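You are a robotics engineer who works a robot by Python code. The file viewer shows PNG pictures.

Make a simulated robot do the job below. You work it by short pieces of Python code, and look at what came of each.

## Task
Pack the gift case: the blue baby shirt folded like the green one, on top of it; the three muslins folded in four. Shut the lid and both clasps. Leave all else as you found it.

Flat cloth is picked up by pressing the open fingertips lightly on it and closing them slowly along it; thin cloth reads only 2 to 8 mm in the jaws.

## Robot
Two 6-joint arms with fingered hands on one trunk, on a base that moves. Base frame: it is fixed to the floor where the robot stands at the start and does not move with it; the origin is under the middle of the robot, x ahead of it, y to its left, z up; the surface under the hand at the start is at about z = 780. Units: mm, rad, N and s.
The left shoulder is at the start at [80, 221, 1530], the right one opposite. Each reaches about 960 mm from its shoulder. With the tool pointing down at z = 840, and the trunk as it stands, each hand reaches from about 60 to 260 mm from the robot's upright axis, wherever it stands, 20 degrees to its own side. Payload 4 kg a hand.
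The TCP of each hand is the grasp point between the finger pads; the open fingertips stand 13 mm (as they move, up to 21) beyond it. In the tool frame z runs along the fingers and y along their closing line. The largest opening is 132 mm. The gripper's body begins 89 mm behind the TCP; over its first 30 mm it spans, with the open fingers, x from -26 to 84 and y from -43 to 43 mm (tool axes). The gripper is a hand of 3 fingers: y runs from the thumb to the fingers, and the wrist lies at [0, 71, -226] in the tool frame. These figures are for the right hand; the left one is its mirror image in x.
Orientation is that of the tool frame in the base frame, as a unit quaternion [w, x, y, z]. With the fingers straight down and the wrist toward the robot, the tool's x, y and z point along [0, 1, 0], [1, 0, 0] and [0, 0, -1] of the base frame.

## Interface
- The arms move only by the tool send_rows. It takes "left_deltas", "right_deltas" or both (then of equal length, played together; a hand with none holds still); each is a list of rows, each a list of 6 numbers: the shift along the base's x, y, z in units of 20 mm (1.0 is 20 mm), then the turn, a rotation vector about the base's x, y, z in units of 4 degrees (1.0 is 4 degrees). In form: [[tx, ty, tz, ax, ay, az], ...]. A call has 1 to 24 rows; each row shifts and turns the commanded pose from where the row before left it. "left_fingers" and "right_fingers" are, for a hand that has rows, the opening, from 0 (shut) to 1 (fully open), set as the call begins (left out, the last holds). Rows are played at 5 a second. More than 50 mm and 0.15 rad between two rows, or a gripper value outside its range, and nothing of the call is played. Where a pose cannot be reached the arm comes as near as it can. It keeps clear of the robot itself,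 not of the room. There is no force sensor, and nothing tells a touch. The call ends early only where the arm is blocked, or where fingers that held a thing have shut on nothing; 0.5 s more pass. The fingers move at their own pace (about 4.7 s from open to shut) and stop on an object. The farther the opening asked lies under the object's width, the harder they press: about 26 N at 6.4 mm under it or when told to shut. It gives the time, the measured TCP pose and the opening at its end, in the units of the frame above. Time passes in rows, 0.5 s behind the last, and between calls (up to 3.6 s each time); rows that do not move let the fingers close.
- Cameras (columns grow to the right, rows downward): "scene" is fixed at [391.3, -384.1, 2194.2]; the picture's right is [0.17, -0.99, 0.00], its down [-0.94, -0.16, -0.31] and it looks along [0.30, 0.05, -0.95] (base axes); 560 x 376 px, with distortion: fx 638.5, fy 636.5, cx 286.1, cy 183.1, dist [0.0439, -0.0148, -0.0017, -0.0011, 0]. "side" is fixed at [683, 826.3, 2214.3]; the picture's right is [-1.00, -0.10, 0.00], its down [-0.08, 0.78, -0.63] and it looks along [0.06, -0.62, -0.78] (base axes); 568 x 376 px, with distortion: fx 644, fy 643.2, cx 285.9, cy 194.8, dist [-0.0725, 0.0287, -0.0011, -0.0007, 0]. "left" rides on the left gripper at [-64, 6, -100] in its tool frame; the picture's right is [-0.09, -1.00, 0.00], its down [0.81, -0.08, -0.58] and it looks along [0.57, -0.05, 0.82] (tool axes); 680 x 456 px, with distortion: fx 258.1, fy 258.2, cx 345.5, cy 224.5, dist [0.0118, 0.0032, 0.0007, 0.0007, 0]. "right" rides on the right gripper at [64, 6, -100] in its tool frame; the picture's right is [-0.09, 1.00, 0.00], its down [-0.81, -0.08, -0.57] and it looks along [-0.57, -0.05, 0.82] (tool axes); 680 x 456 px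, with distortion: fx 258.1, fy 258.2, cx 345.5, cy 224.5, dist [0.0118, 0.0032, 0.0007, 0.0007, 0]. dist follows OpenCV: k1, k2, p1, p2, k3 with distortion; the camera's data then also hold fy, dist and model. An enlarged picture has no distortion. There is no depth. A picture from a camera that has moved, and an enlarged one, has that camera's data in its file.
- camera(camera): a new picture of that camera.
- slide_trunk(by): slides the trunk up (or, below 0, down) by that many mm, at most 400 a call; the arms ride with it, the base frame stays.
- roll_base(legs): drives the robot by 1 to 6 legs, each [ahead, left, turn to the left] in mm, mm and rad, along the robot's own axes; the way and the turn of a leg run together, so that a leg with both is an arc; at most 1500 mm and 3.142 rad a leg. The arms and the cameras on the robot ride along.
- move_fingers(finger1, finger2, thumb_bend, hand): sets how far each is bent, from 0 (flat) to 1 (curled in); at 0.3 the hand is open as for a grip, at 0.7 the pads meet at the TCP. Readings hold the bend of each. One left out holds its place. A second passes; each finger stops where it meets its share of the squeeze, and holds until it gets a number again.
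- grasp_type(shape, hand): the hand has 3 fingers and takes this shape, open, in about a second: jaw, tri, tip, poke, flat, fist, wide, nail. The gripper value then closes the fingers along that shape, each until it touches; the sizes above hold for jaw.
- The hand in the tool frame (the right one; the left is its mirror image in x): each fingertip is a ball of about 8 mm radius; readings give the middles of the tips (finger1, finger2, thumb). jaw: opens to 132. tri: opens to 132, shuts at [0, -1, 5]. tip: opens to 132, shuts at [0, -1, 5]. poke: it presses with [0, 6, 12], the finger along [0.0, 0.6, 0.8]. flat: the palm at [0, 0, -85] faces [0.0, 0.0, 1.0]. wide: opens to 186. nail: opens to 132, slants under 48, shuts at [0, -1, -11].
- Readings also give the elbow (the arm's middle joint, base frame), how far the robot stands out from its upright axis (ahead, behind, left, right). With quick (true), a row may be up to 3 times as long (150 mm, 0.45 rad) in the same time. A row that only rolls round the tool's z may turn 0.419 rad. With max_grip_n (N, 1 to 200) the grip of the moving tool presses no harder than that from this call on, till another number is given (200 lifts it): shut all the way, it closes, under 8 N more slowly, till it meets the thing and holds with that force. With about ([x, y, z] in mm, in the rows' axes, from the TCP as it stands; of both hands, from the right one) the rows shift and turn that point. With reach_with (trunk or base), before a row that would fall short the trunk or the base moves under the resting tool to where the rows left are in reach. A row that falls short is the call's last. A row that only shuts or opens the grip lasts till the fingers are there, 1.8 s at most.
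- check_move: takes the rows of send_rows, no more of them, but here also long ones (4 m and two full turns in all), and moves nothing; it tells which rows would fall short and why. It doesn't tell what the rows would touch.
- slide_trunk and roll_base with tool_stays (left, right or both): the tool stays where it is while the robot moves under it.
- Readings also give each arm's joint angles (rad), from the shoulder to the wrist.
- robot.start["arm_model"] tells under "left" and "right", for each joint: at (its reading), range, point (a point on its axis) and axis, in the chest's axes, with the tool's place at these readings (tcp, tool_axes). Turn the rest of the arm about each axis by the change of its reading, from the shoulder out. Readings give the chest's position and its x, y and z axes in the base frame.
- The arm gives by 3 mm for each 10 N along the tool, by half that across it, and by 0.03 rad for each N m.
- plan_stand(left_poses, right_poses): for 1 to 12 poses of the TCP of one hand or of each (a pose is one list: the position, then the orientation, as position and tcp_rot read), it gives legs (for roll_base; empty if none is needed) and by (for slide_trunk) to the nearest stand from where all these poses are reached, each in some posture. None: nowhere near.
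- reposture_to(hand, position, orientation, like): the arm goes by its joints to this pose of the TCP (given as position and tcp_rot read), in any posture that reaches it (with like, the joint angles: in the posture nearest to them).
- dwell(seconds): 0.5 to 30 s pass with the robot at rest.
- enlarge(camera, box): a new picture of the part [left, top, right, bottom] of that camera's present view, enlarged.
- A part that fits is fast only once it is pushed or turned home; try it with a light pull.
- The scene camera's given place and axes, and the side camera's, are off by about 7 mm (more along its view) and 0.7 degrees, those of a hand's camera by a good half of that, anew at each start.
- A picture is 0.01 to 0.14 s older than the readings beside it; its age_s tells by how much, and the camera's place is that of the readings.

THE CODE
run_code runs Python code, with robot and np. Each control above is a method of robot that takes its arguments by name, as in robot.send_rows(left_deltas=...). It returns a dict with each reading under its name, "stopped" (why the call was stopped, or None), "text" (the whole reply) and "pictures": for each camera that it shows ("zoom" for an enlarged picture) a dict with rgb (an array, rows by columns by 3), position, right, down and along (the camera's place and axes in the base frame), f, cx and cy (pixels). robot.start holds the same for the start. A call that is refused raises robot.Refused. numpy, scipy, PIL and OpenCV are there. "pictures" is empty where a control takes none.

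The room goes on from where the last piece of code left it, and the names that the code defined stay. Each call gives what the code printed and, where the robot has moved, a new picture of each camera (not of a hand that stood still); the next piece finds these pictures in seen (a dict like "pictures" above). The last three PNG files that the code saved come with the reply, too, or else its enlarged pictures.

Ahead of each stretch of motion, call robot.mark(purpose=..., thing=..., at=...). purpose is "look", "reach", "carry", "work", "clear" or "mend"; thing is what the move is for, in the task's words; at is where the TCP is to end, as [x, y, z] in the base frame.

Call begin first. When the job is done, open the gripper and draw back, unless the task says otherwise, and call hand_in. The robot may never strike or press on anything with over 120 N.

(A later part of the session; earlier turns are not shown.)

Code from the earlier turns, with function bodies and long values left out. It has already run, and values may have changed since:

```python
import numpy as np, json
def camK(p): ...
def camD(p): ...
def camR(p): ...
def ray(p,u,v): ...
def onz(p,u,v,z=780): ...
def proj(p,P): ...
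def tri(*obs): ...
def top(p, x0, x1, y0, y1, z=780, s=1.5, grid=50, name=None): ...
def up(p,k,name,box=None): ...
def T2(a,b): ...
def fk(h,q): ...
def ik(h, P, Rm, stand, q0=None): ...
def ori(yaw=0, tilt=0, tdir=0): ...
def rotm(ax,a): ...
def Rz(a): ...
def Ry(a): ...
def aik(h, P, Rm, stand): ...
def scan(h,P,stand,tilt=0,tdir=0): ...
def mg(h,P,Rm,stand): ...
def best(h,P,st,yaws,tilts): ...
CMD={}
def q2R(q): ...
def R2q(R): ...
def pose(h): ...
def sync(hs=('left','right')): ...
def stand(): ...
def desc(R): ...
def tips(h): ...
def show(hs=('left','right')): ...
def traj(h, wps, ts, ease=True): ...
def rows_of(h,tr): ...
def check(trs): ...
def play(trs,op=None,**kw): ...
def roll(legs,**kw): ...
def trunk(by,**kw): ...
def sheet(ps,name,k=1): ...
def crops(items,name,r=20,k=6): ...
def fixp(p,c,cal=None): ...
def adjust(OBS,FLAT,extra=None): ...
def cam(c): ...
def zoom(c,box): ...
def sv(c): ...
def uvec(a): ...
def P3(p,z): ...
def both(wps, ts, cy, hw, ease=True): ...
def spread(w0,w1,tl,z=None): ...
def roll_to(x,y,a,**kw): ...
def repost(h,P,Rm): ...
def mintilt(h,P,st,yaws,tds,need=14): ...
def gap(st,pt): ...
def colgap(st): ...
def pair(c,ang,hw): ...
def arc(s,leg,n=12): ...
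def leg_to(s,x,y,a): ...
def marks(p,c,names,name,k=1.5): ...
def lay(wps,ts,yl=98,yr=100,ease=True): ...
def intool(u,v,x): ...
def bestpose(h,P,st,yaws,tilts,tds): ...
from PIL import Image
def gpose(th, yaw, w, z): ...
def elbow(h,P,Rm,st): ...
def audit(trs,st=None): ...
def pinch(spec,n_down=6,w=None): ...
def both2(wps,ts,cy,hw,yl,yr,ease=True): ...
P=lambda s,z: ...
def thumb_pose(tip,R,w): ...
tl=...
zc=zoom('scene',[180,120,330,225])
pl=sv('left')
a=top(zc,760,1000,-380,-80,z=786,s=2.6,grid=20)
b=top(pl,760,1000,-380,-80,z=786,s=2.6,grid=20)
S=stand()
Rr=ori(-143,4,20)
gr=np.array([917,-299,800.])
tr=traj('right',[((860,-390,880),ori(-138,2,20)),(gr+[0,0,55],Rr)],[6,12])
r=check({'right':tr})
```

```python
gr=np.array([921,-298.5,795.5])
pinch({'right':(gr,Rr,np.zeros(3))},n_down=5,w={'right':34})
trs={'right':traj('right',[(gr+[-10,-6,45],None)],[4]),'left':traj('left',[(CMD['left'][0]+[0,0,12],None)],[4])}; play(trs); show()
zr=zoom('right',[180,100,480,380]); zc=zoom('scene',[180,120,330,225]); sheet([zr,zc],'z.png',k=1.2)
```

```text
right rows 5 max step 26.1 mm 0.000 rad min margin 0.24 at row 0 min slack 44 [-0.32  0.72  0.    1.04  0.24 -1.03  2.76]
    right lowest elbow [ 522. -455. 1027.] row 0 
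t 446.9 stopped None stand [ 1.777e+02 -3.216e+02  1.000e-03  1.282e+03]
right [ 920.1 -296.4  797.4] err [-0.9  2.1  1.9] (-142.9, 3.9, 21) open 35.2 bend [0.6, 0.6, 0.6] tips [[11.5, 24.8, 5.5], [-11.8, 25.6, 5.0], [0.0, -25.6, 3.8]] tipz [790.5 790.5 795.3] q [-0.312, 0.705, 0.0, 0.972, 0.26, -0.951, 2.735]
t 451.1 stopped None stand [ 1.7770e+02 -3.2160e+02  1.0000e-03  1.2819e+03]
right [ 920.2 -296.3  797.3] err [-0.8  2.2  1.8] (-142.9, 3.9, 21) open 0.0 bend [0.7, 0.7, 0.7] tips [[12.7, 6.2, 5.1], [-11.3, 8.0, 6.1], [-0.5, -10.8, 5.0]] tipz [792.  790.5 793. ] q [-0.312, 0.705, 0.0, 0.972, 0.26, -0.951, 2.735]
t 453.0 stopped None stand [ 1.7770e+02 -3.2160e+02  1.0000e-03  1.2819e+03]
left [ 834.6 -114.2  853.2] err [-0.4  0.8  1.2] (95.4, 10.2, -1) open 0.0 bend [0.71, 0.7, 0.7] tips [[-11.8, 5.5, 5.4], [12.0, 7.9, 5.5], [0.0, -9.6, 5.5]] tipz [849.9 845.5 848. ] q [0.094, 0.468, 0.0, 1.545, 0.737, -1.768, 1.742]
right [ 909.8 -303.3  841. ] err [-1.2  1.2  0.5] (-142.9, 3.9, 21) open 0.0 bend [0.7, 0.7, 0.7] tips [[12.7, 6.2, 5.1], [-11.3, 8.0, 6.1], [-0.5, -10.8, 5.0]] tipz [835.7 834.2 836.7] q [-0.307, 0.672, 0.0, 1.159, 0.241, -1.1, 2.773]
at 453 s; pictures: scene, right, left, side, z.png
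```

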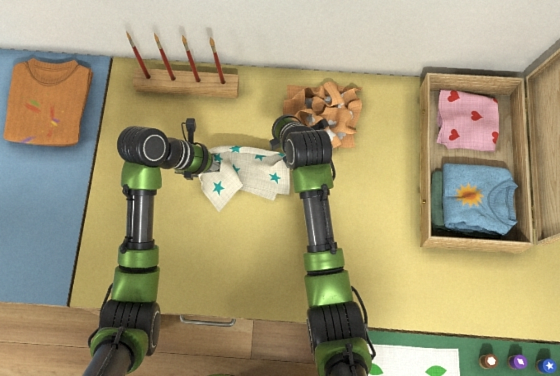

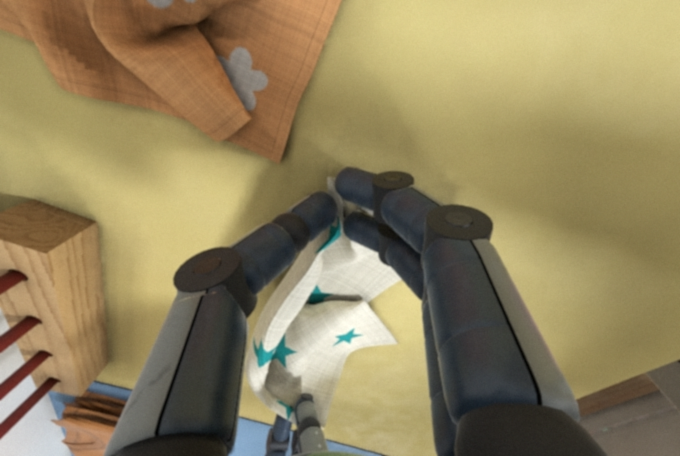

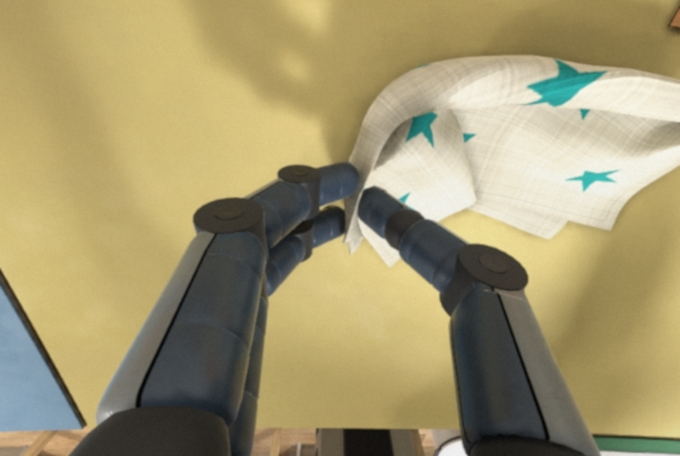

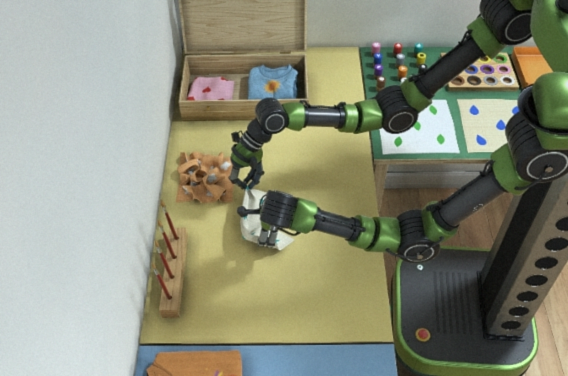

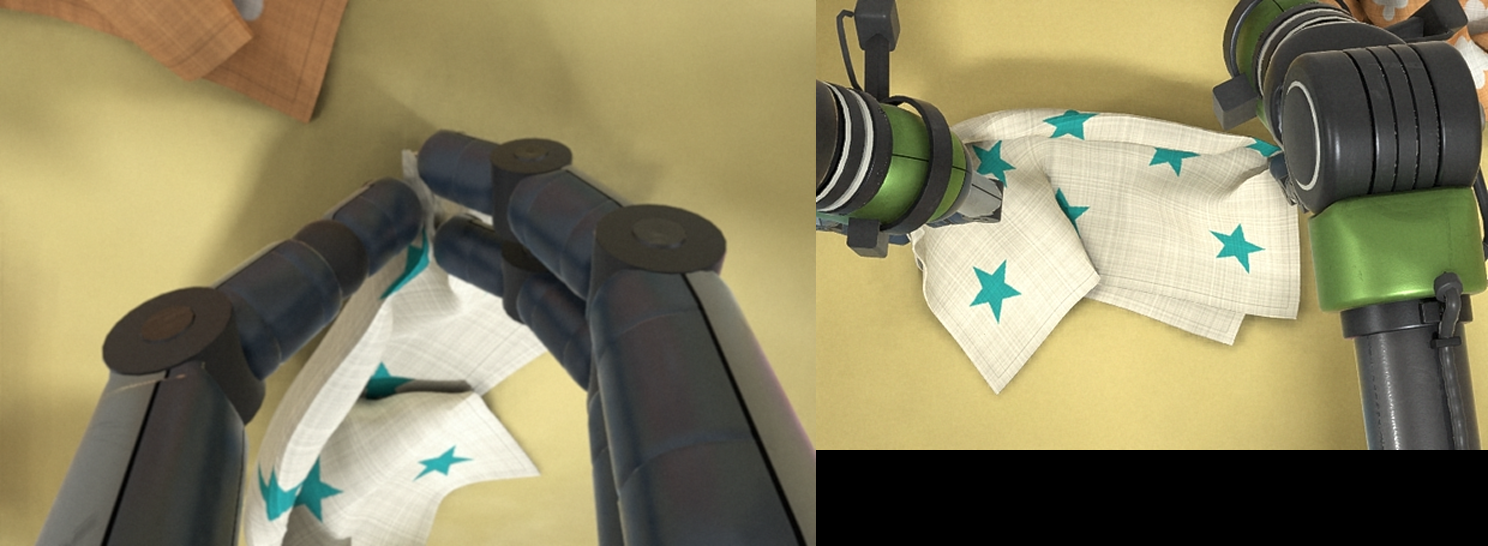

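```python
trs={'left':traj('left',[((800,-140,925),ori(97,14,0)),((715,-185,960),ori(100,22,0))],[6,13]),
     'right':traj('right',[((840,-360,925),ori(-147,8,10)),((732,-412,958),ori(-152,14,0))],[6,13])}
audit(trs); r=check(trs)
if 'every row is in reach' in r['text']:
    robot.mark(purpose='mend',thing='star muslin',at=[715,-185,960])
    play(trs); show()
    zc=zoom('scene',[190,160,370,280]); zs=zoom('side',[260,110,380,240]); sheet([zc,zs],'z.png',k=1.4)
```

```text
left rows 13 max step 18.0 mm 0.023 rad min margin 0.15 at row 6 min slack 154 [ 0.05  0.4   0.    1.88  0.75 -1.86  1.93]
right rows 13 max step 24.7 mm 0.021 rad min margin 0.09 at row 12 min slack 82 [-0.26  0.22  0.    2.21  0.1  -1.52  2.92]
    left lowest elbow [ 374. -105.  923.] row 12 
    right lowest elbow [ 376. -510.  925.] row 12 
every row is in reach
left fingertips at the last pose, as now bent (base frame): [[726.0, -178.0, 960.0], [704.0, -179.0, 951.0], [718.0, -194.0, 957.0]]
right fingertips at the last pose, as now bent (base frame): [[732.0, -425.0, 953.0], [720.0, -404.0, 950.0], [741.0, -407.0, 956.0]]
t 456.1 stopped None stand [ 1.7770e+02 -3.2160e+02  1.0000e-03  1.2819e+03]
left [ 713.9 -185.1  961.6] err [-1.1 -0.1  1.6] (100.2, 22.0, -1) open 0.0 bend [0.71, 0.7, 0.7] tips [[-11.9, 4.7, 5.2], [12.0, 7.9, 5.5], [0.0, -9.6, 5.5]] tipz [960.8 951.5 957.2] q [-0.058, 0.208, 0.0, 2.262, 0.691, -1.826, 2.066]
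right [ 731.4 -411.5  959.6] err [-0.6  0.5  1.6] (-152.1, 14.0, 1) open 0.0 bend [0.7, 0.7, 0.7] tips [[12.7, 6.2, 5.1], [-11.3, 8.0, 6.1], [-0.5, -10.8, 5.0]] tipz [954.7 950.7 957. ] q [-0.25, 0.218, 0.0, 2.236, 0.108, -1.534, 2.916]
at 456 s; pictures: scene, right, left, side, z.png
```

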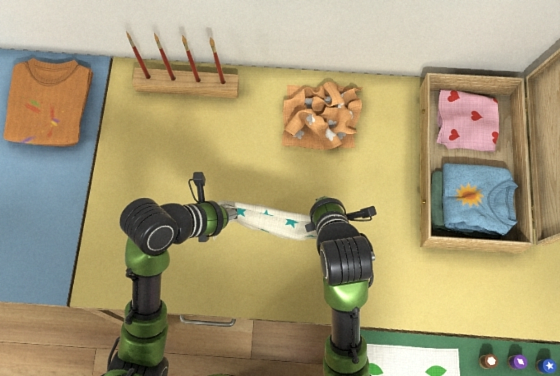

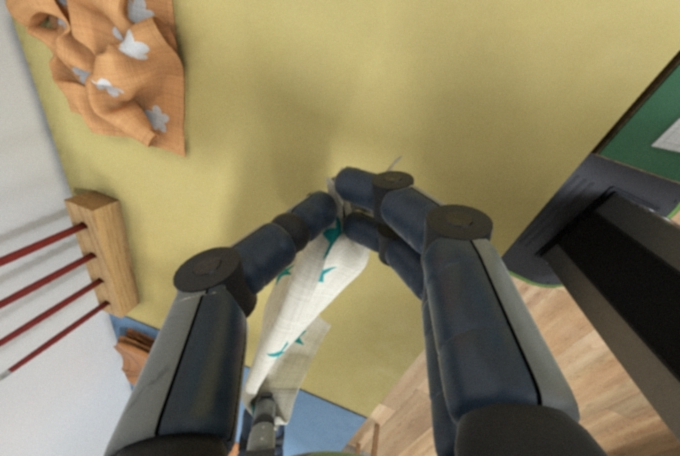

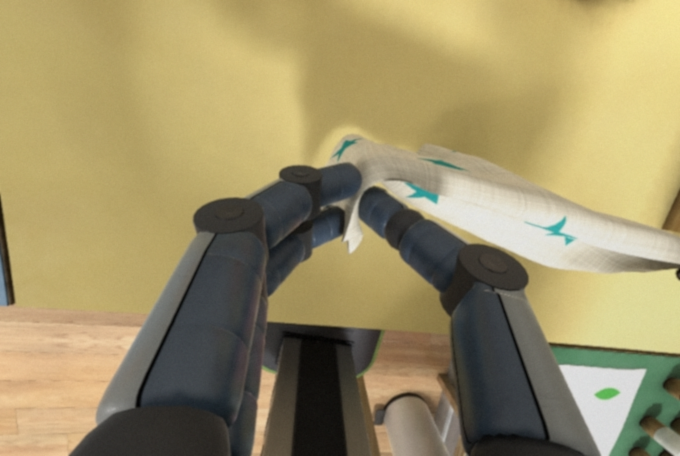

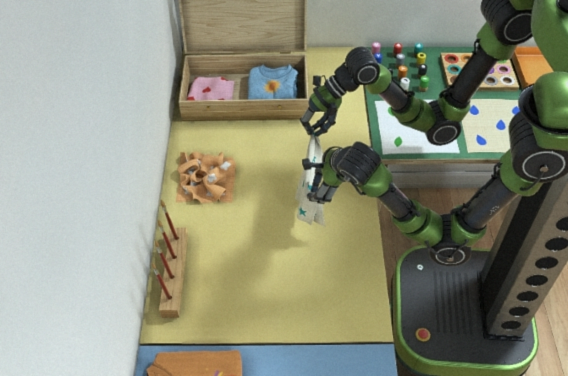

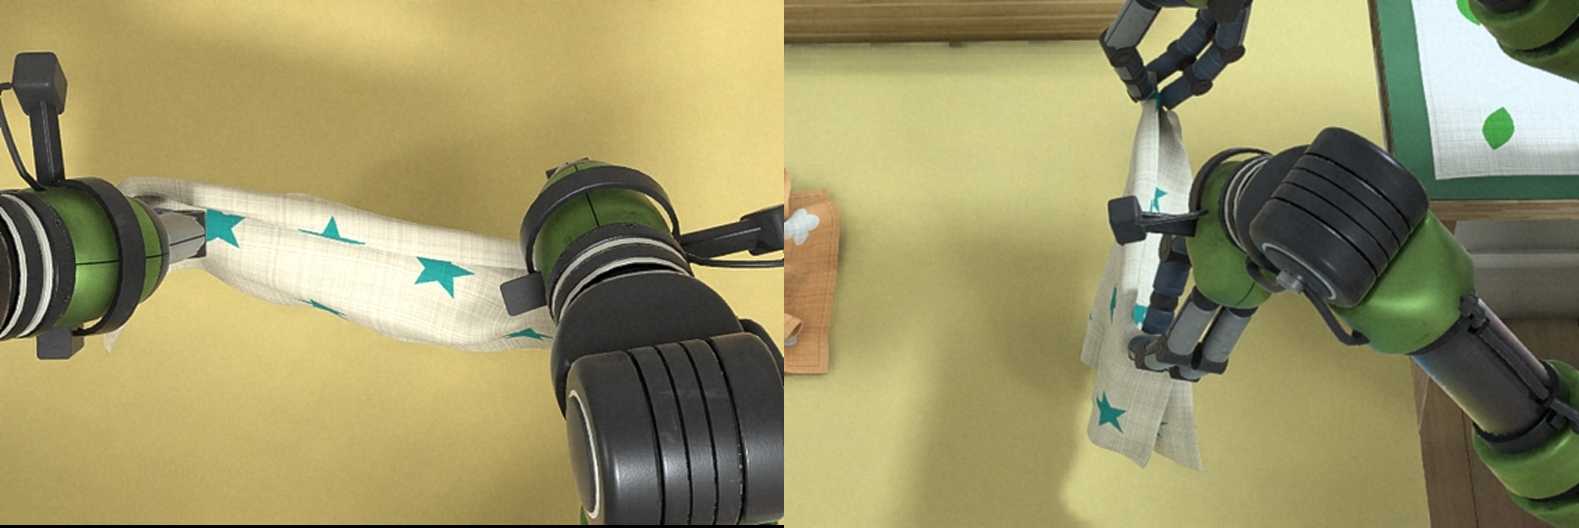

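```python
S=stand()
for yw in (85,70,55):
    print(yw,[(tl,td,mg('left',np.array([720,-185,925.]),ori(yw,tl,td),S),mg('left',np.array([830,-185,812.]),ori(yw,tl,td),S)) for tl,td in ((20,0),(30,0),(40,0),(25,-40),(35,-40))])
print(tri((zc,108/1.4,351/1.4),(zs,(1202-784)/1.4,470/1.4)))
```

```text
85 [(20, 0, ' 0.08/ 305', ' 0.40/ 159'), (30, 0, ' 0.22/ 333', ' 0.53/ 183'), (40, 0, ' 0.28/ 352', ' 0.69/ 199'), (25, -40, ' 0.15/ 286', ' 0.38/ 138'), (35, -40, ' 0.25/ 294', ' 0.45/ 143')]
70 [(20, 0, '-0.09/ 291', ' 0.24/ 146'), (30, 0, ' 0.04/ 322', ' 0.37/ 174'), (40, 0, ' 0.21/ 345', ' 0.52/ 194'), (25, -40, '-0.02/ 274', ' 0.23/ 127'), (35, -40, ' 0.09/ 284', ' 0.30/ 135')]
55 [(20, 0, '-0.24/ 278', ' 0.10/ 135'), (30, 0, '-0.12/ 311', ' 0.22/ 165'), (40, 0, ' 0.03/ 338', ' 0.37/ 188'), (25, -40, '-0.17/ 263', ' 0.09/ 118'), (35, -40, '-0.07/ 277', ' 0.17/ 129')]
(array([ 682.1, -179.2,  833.7]), [0.7, 0.7])
at 456 s; pictures: none, as the robot has not moved
```

```python
trs={'left':traj('left',[((718,-185,922),ori(82,30,0)),((742,-185,893),ori(75,31,0)),((790,-185,868),ori(72,30,0)),((838,-185,832),ori(68,29,0)),((862,-185,809),ori(66,28,0))],[3,6,10,14,17]),
     'right':traj('right',[((738,-413,920),ori(-153,12,0)),((762,-414,891),ori(-154,10,0)),((810,-415,866),ori(-155,8,0)),((858,-416,830),ori(-156,6,0)),((882,-417,805),ori(-156,5,0))],[3,6,10,14,17])}
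audit(trs); r=check(trs)
if 'every row is in reach' in r['text']:
    robot.mark(purpose='mend',thing='star muslin',at=[862,-185,809])
    play(trs); show()
    zc=zoom('scene',[190,130,380,260]); zs=zoom('side',[220,140,350,260]); sheet([zc,zs],'z.png',k=1.4)
```

```text
left rows 17 max step 16.8 mm 0.122 rad min margin 0.19 at row 0 min slack 136 [-0.04  0.19  0.    2.24  0.7  -1.82  1.98]
right rows 17 max step 16.8 mm 0.014 rad min margin 0.08 at row 3 min slack 116 [-0.25  0.19  0.    2.11  0.1  -1.42  2.92]
    left lowest elbow [ 339. -104.  914.] row 3 
    right lowest elbow [ 363. -515.  921.] row 3 
every row is in reach
left fingertips at the last pose, as now bent (base frame): [[875.0, -185.0, 812.0], [857.0, -172.0, 801.0], [860.0, -194.0, 804.0]]
right fingertips at the last pose, as now bent (base frame): [[880.0, -431.0, 800.0], [869.0, -409.0, 799.0], [890.0, -413.0, 802.0]]
t 460.4 stopped None stand [ 1.7770e+02 -3.2160e+02  1.0000e-03  1.2819e+03]
left [ 860.8 -184.6  810.7] err [-1.2  0.4  1.7] (66.1, 27.9, 0) open 0.0 bend [0.71, 0.7, 0.7] tips [[-11.9, 4.7, 5.2], [12.0, 7.9, 5.5], [0.0, -9.6, 5.5]] tipz [812.1 802.2 804. ] q [-0.051, 0.407, 0.0, 1.487, 0.627, -1.676, 1.176]
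right [ 880.7 -416.8  806.5] err [-1.3  0.2  1.5] (-156.0, 5.0, -1) open 0.0 bend [0.7, 0.7, 0.7] tips [[12.7, 6.2, 5.1], [-11.3, 8.0, 6.1], [-0.5, -10.8, 5.0]] tipz [801.4 799.4 802.4] q [-0.166, 0.466, 0.0, 1.4, 0.164, -1.103, 2.864]
at 460 s; pictures: scene, right, left, side, z.png
```

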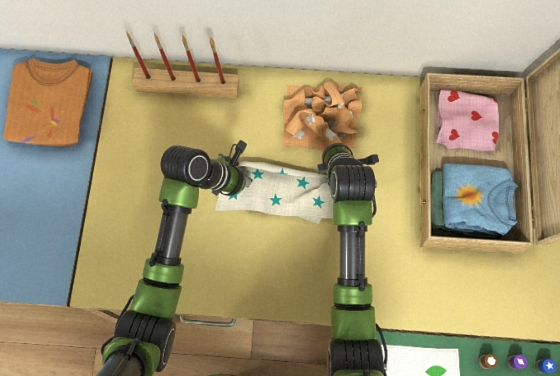

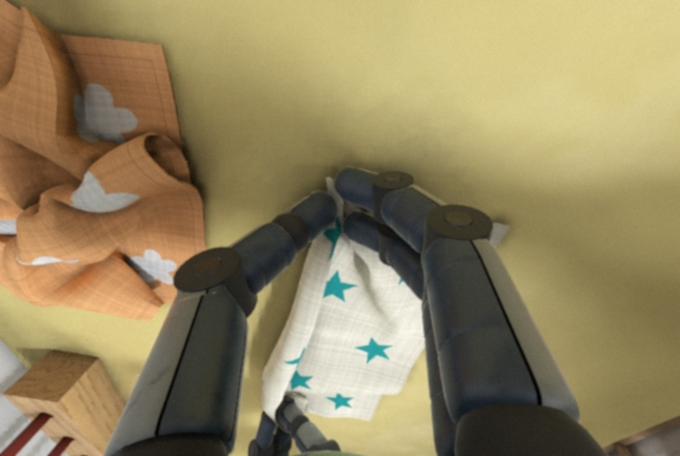

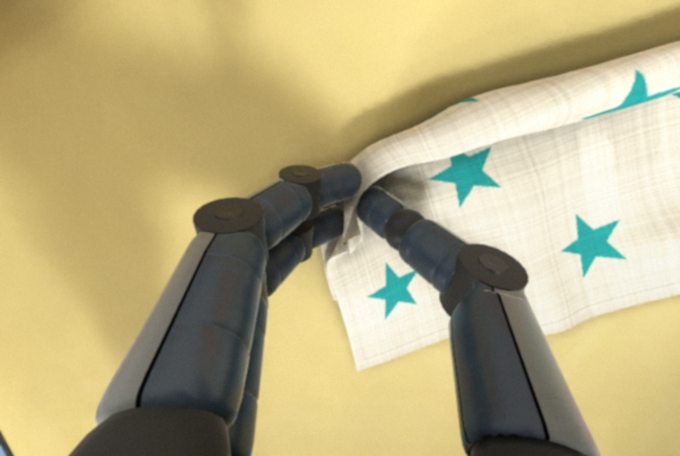

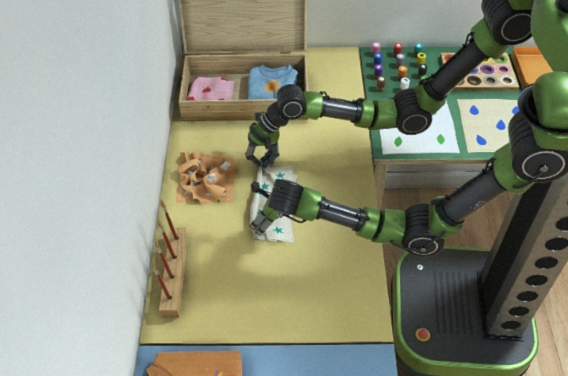

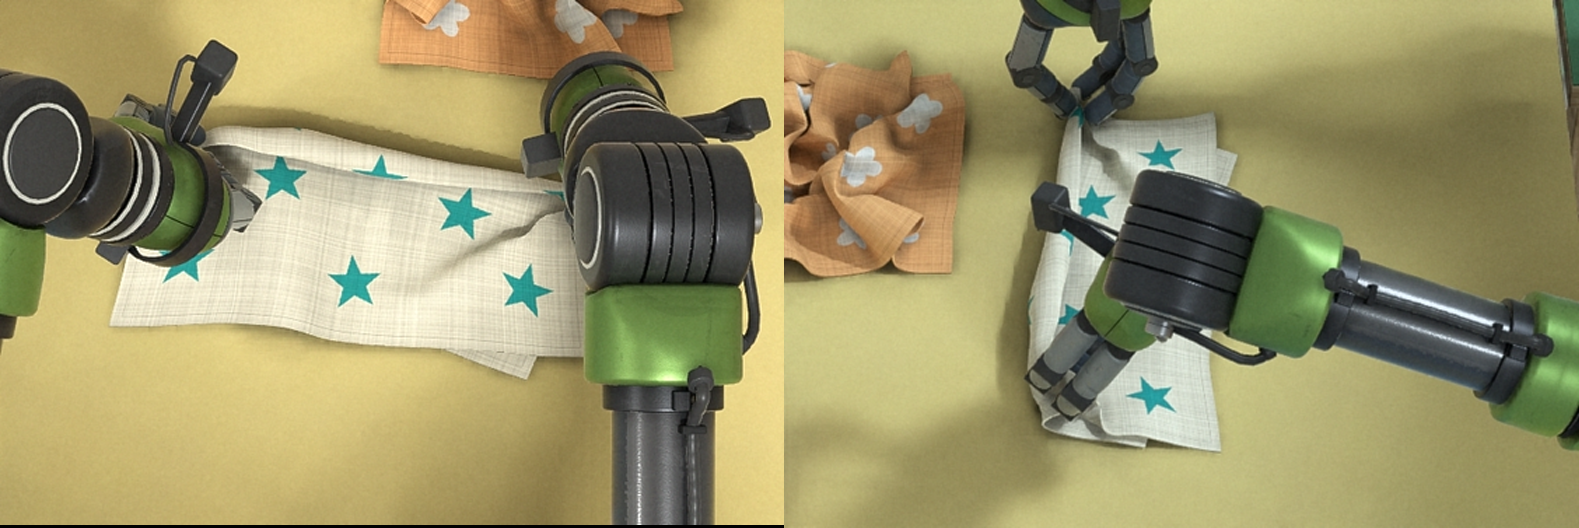

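```python
z1=zoom('side',[245,215,305,255]); z2=zoom('side',[245,155,310,200]); z3=zoom('left',[290,190,440,390]); sheet([z1,z2,z3],'z.png',k=1.1)
a=top(zc,720,920,-460,-130,z=783,s=2.5,grid=20); b=top(zs,720,920,-460,-130,z=783,s=2.5,grid=20); Image.fromarray(np.concatenate([a,b],1)).save('t.png')
```

```text
at 460 s; pictures: z.png, t.png
```

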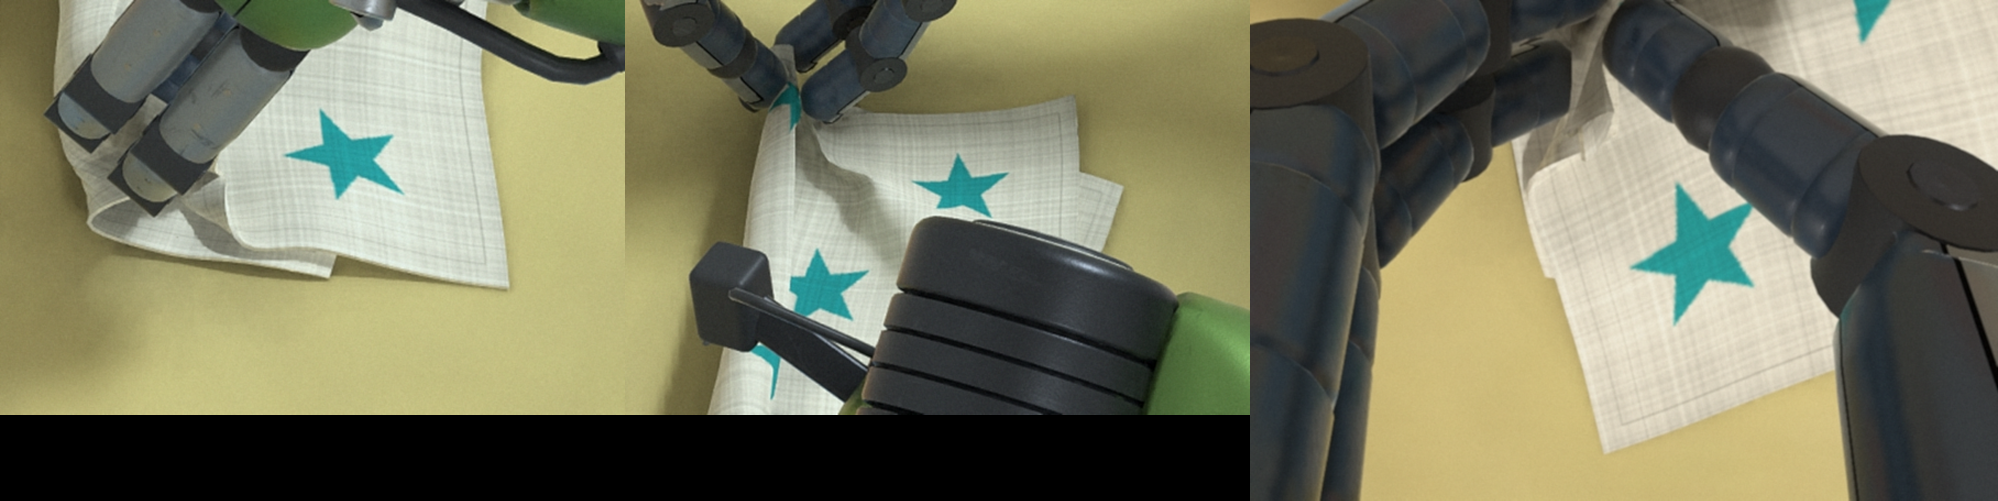

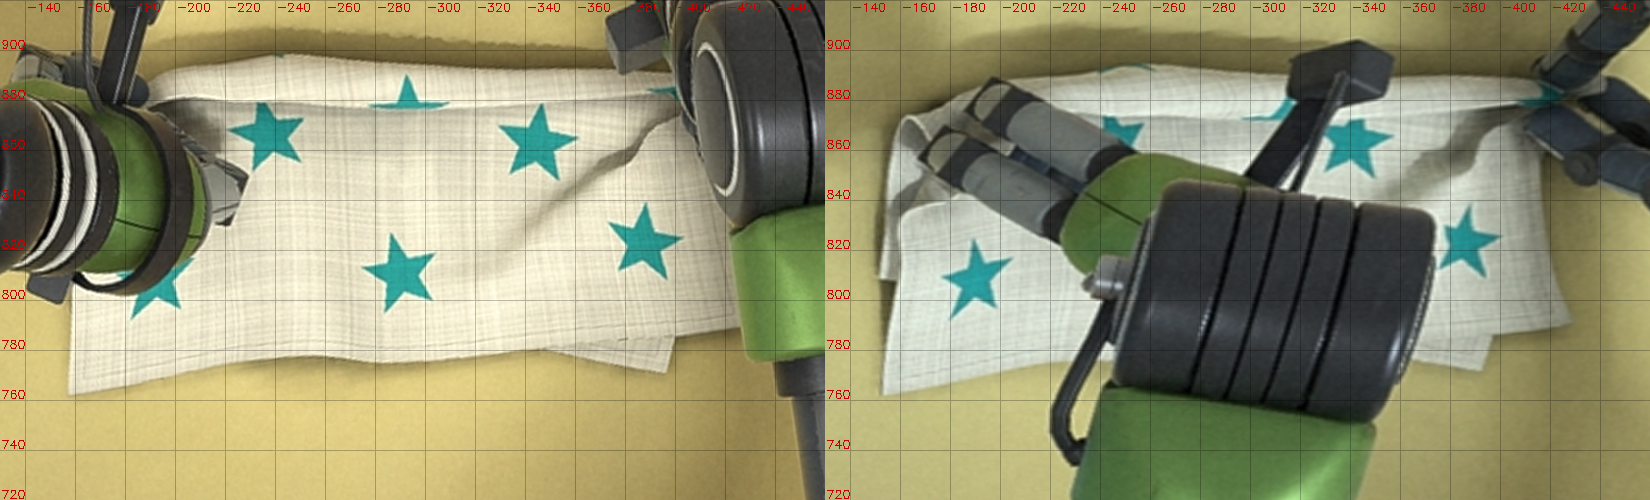

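```python
pl0=CMD['left'][0].copy(); pr0=CMD['right'][0].copy()
trs={'left':traj('left',[(pl0+[4,2,1],None),(pl0+[6,4,45],ori(80,22,0)),((800,-165,865),ori(118,6,0)),((772,-163,845),ori(137))],[4,8,15,19],ease=False),
     'right':traj('right',[(pr0+[6,0,0],None),(pr0+[8,-2,45],None),((820,-422,862),ori(-138,1,0)),((796,-421,845),ori(-132))],[4,8,15,19],ease=False)}
audit(trs); r=check(trs)
if 'every row is in reach' in r['text']:
    robot.mark(purpose='mend',thing='star muslin',at=[772,-163,845])
    play(trs,op={'left':29,'right':29}); show()
    pl=cam('left'); pr=cam('right'); zc=zoom('scene',[190,130,380,260])
    a=top(pl,720,880,-250,-110,z=781,s=3,grid=20); b=top(pr,740,900,-470,-330,z=781,s=3,grid=20); c=top(zc,740,920,-460,-120,z=781,s=480/180,grid=20); Image.fromarray(np.concatenate([a,b,c[:480]],1)).save('t.png')
```

```text
left rows 19 max step 14.8 mm 0.103 rad min margin 0.32 at row 6 min slack 133 [-0.03  0.47  0.    1.49  0.68 -1.69  1.39]
right rows 19 max step 15.3 mm 0.046 rad min margin 0.12 at row 7 min slack 110 [-0.17  0.53  0.    1.41  0.16 -1.18  2.88]
    left lowest elbow [ 404. -105.  935.] row 18 
    right lowest elbow [ 431. -518.  948.] row 18 
every row is in reach
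left fingertips at the last pose, as now bent (base frame): [[775.0, -151.0, 841.0], [757.0, -166.0, 840.0], [778.0, -170.0, 841.0]]
right fingertips at the last pose, as now bent (base frame): [[799.0, -434.0, 840.0], [780.0, -419.0, 840.0], [801.0, -413.0, 841.0]]
t 465.0 stopped None stand [ 1.7770e+02 -3.2160e+02  1.0000e-03  1.2819e+03]
left [ 770.8 -162.9  846.5] err [-1.2  0.1  1.5] (137.1, 0.3, -21) open 30.1 bend [0.61, 0.61, 0.61] tips [[-12.5, 22.8, 5.6], [12.1, 22.7, 5.3], [0.1, -23.8, 3.4]] tipz [840.8 841.1 843.2] q [-0.045, 0.286, 0.0, 1.815, 0.435, -1.529, 2.543]
right [ 794.4 -420.9  846.2] err [-1.6  0.1  1.2] (-132.2, 0.2, 159) open 30.1 bend [0.61, 0.61, 0.61] tips [[12.4, 22.9, 4.9], [-12.6, 20.7, 4.6], [0.0, -24.9, 5.1]] tipz [841.3 841.7 841.1] q [-0.126, 0.363, 0.0, 1.702, 0.431, -1.501, 2.536]
at 465 s; pictures: scene, right, left, side, t.png
```

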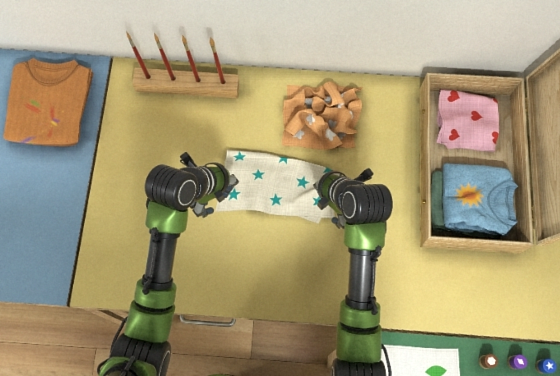

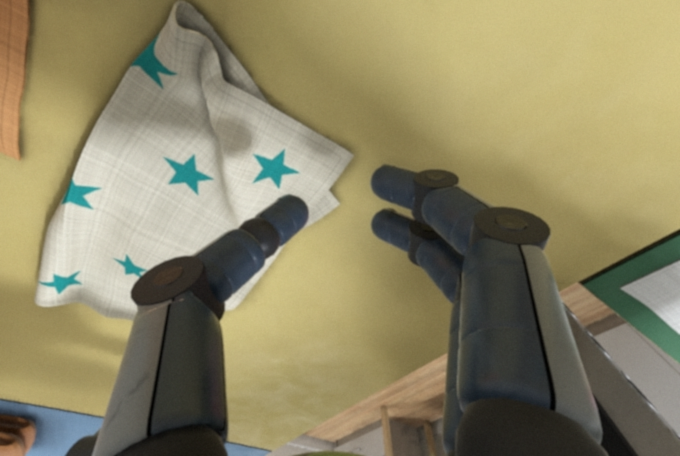

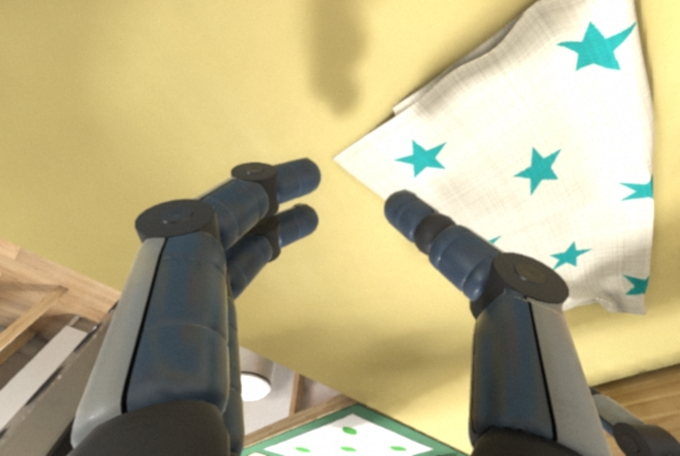

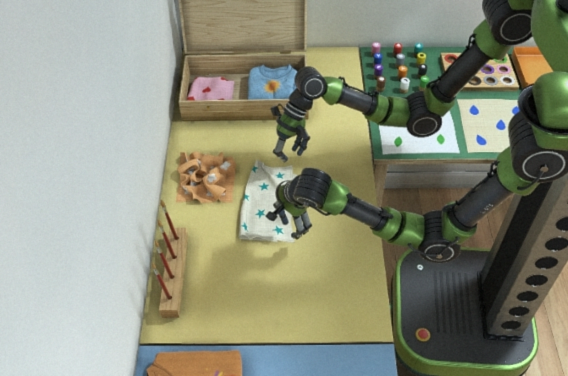

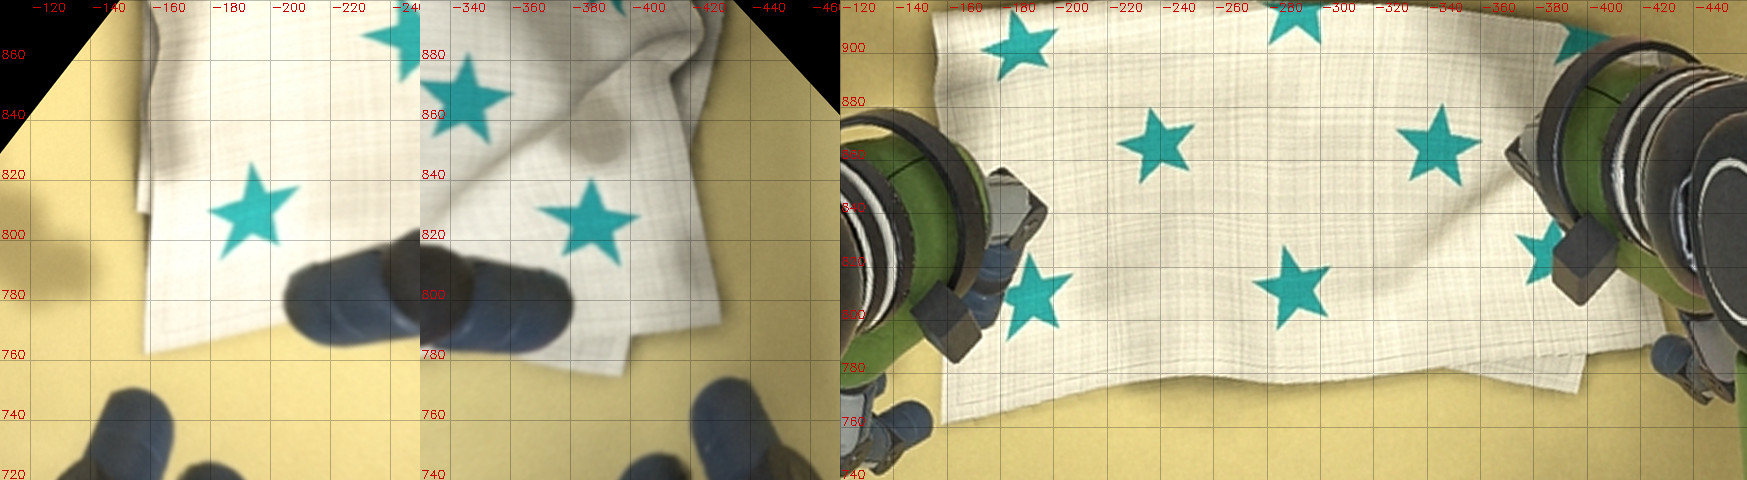

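```python
yl,yr=139,-142
gl=gpose((791.5,-183.6),yl,30,790.6)+[1.2,0,0]; gr=gpose((820,-406.5),yr,30,790.9)+[1.4,0,0]
pinch({'left':(gl,ori(yl),-uvec(yl)*10),'right':(gr,ori(yr),-uvec(yr)*10)},n_down=5,w=None)
trs={h:traj(h,[(CMD[h][0]+[12,0,55],None)],[5]) for h in ('left','right')}
play(trs); show()
zl=zoom('left',[230,100,470,300]); zr=zoom('right',[230,100,470,300]); zc=zoom('scene',[190,130,380,260]); sheet([zl,zr,zc],'z.png')
```

```text
left rows 5 max step 23.4 mm 0.022 rad min margin 0.48 at row 0 min slack 186 [-0.04  0.28  0.    1.76  0.43 -1.48  2.52]
right rows 5 max step 23.3 mm 0.109 rad min margin 0.35 at row 2 min slack 160 [-0.16  0.33  0.    1.58  0.33 -1.3   2.65]
    left lowest elbow [ 389. -106.  929.] row 4 
    right lowest elbow [ 416. -517.  941.] row 4 
t 466.1 stopped None stand [ 1.7770e+02 -3.2160e+02  1.0000e-03  1.2822e+03]
left [ 773.9 -168.3  794.8] err [-1.1 -0.1  4.2] (139.0, 0.4, -47) open 30.1 bend [0.61, 0.61, 0.61] tips [[-12.5, 22.8, 5.6], [12.1, 22.7, 5.3], [0.1, -23.8, 3.4]] tipz [789.  789.4 791.5] q [-0.059, 0.246, 0.0, 1.709, 0.417, -1.379, 2.524]
right [ 801.6 -420.8  794.7] err [-1.3  0.2  3.8] (-142.1, 0.3, 109) open 30.4 bend [0.61, 0.61, 0.61] tips [[12.4, 22.9, 4.9], [-12.6, 20.7, 4.6], [0.1, -23.6, 3.6]] tipz [789.7 790.1 791.1] q [-0.143, 0.321, 0.0, 1.602, 0.337, -1.306, 2.646]
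t 468.3 stopped None stand [ 1.7770e+02 -3.2160e+02  1.0000e-03  1.2819e+03]
left [ 781.6 -175.6  793.6] err [-0.9 -0.9  3. ] (139.0, 0.4, -47) open 0.0 bend [0.73, 0.73, 0.71] tips [[-11.9, 0.2, 4.2], [12.0, 0.9, 4.2], [0.5, -1.2, 2.1]] tipz [789.4 789.4 791.5] q [-0.075, 0.267, 0.0, 1.677, 0.41, -1.365, 2.531]
right [ 809.8 -414.4  794.5] err [-1.   0.4  3.6] (-142.0, 0.3, 109) open 0.0 bend [0.73, 0.72, 0.71] tips [[12.5, 1.8, 4.5], [-11.9, 3.2, 4.9], [0.1, -5.9, 3.4]] tipz [789.9 789.7 791.1] q [-0.154, 0.346, 0.0, 1.569, 0.333, -1.293, 2.651]
t 470.0 stopped None stand [ 1.7770e+02 -3.2160e+02  1.0000e-03  1.2819e+03]
left [ 793.4 -174.2  847.3] err [-1.1  0.5  1.7] (139.0, 0.2, -65) open 0.0 bend [0.72, 0.72, 0.7] tips [[-11.7, 3.5, 4.8], [11.5, 2.9, 5.3], [0.6, -1.7, 3.6]] tipz [842.5 842.  843.7] q [-0.072, 0.342, 0.0, 1.737, 0.403, -1.491, 2.581]
right [ 821.3 -414.9  847.8] err [-1.5 -0.1  1.9] (-142.0, 0.3, 154) open 0.0 bend [0.74, 0.72, 0.73] tips [[12.0, 0.2, 2.8], [-12.7, 2.9, 5.4], [-0.1, -3.0, 2.2]] tipz [844.9 842.5 845.6] q [-0.15, 0.417, 0.0, 1.623, 0.325, -1.415, 2.69]
at 470 s; pictures: scene, right, left, side, z.png
```

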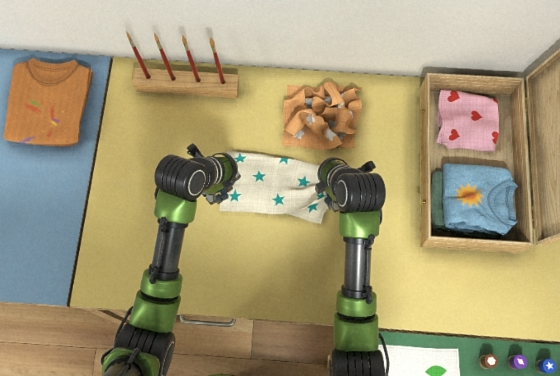

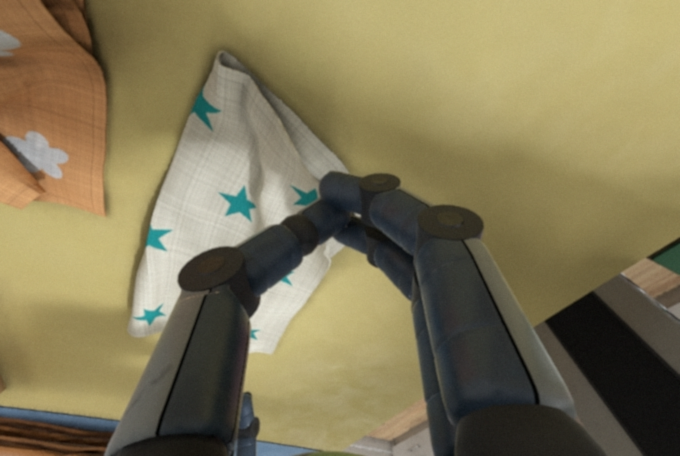

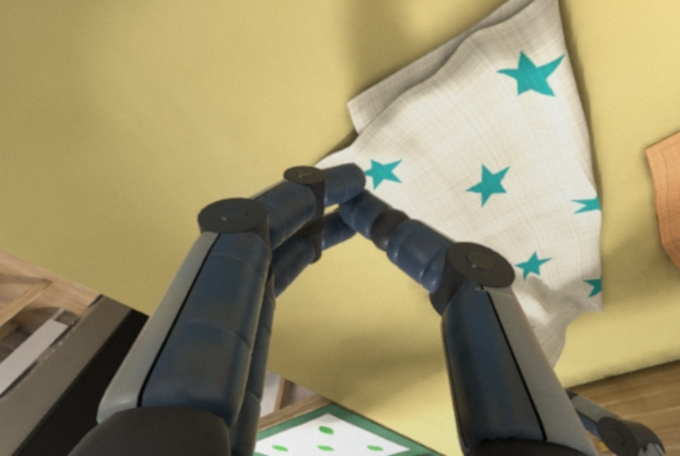

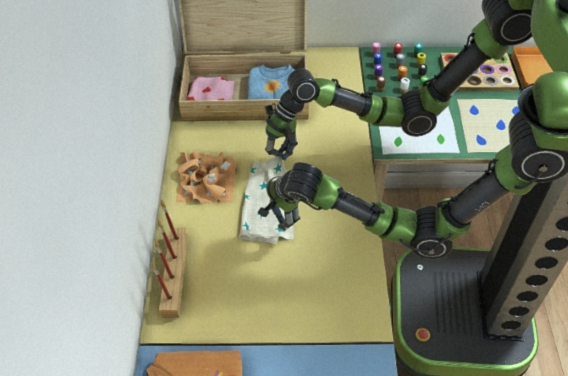

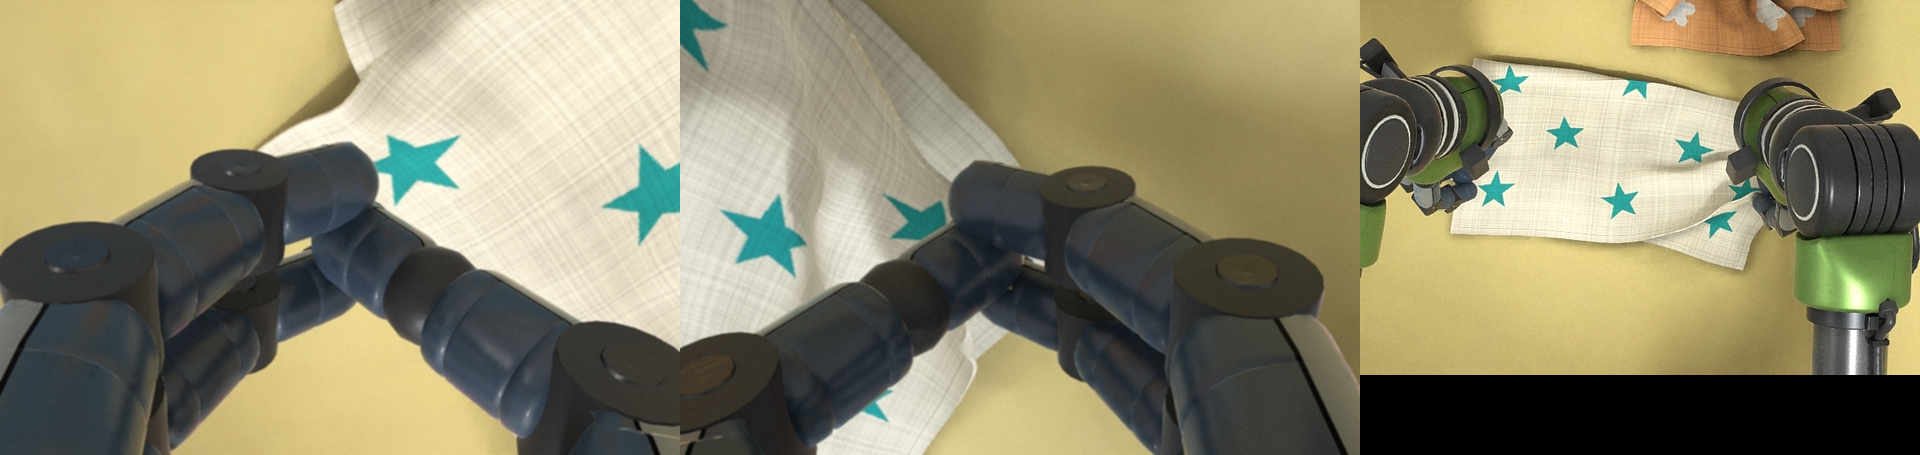

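```python
cL=onz(zc,92,234,781); print(cL)
pl=sv('left'); top(pl,720,880,-250,-110,z=781,s=3,grid=20,name='t.png')
yl=127; th=cL[:2]+43*uvec(-49)[:2]
gl=gpose(th,yl,30,790.4)+[1.1,0,0]; print(th,gl)
play({'left':traj('left',[(gl+[0,0,30],ori(yl))],[6])},op={'left':30})
pinch({'left':(gl,ori(yl),-uvec(yl)*9)},n_down=4,w=None)
play({'left':traj('left',[(CMD['left'][0]+[12,0,55],None)],[5])}); show()
zl=zoom('left',[230,100,470,300]); zc=zoom('scene',[190,130,380,260]); zs=zoom('side',[230,190,320,260]); sheet([zl,zc,zs],'z.png')
```

```text
[ 763.19338912 -168.5711621   781.        ]
[ 791.40392737 -201.02367405] [ 778.36127433 -182.25573956  790.4       ]
left rows 4 max step 16.0 mm 0.000 rad min margin 0.53 at row 0 min slack 174 [-0.05  0.3   0.    1.66  0.52 -1.47  2.35]
    left lowest elbow [ 402. -108.  934.] row 3 
t 473.5 stopped None stand [ 1.777e+02 -3.216e+02  1.000e-03  1.282e+03]
left [ 777.8 -182.8  794.9] err [-0.6 -0.5  4.5] (127.1, 0.3, -45) open 30.4 bend [0.61, 0.61, 0.61] tips [[-12.0, 23.3, 4.9], [11.7, 23.4, 4.9], [0.5, -24.2, 4.0]] tipz [789.9 789.9 791. ] q [-0.068, 0.286, 0.0, 1.655, 0.517, -1.454, 2.347]
t 475.8 stopped None stand [ 1.7770e+02 -3.2160e+02  1.0000e-03  1.2819e+03]
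left [ 783.3 -189.   794.1] err [-0.5  0.4  3.7] (127.1, 0.1, -71) open 0.0 bend [0.71, 0.74, 0.71] tips [[-11.8, 4.5, 5.2], [12.1, -0.9, 4.5], [0.1, -4.5, 3.4]] tipz [788.9 789.6 790.7] q [-0.082, 0.3, 0.0, 1.632, 0.51, -1.442, 2.356]
t 477.4 stopped None stand [ 1.7770e+02 -3.2160e+02  1.0000e-03  1.2819e+03]
left [ 794.7 -189.4  847.8] err [-1.1  0.   2.4] (127.1, 0.2, -116) open 0.0 bend [0.71, 0.74, 0.71] tips [[-11.8, 4.5, 5.2], [12.5, -2.7, 3.8], [0.1, -4.5, 3.4]] tipz [842.6 844.  844.4] q [-0.08, 0.375, 0.0, 1.688, 0.504, -1.555, 2.419]
right [ 821.3 -414.8  847.6] err [-1.5  0.   1.7] (-142.0, 0.3, 154) open 0.0 bend [0.74, 0.72, 0.73] tips [[12.0, 0.2, 2.8], [-12.7, 2.9, 5.4], [-0.1, -3.0, 2.2]] tipz [844.7 842.3 845.4] q [-0.15, 0.415, 0.0, 1.623, 0.325, -1.415, 2.69]
at 477 s; pictures: scene, left, side, t.png, z.png
```

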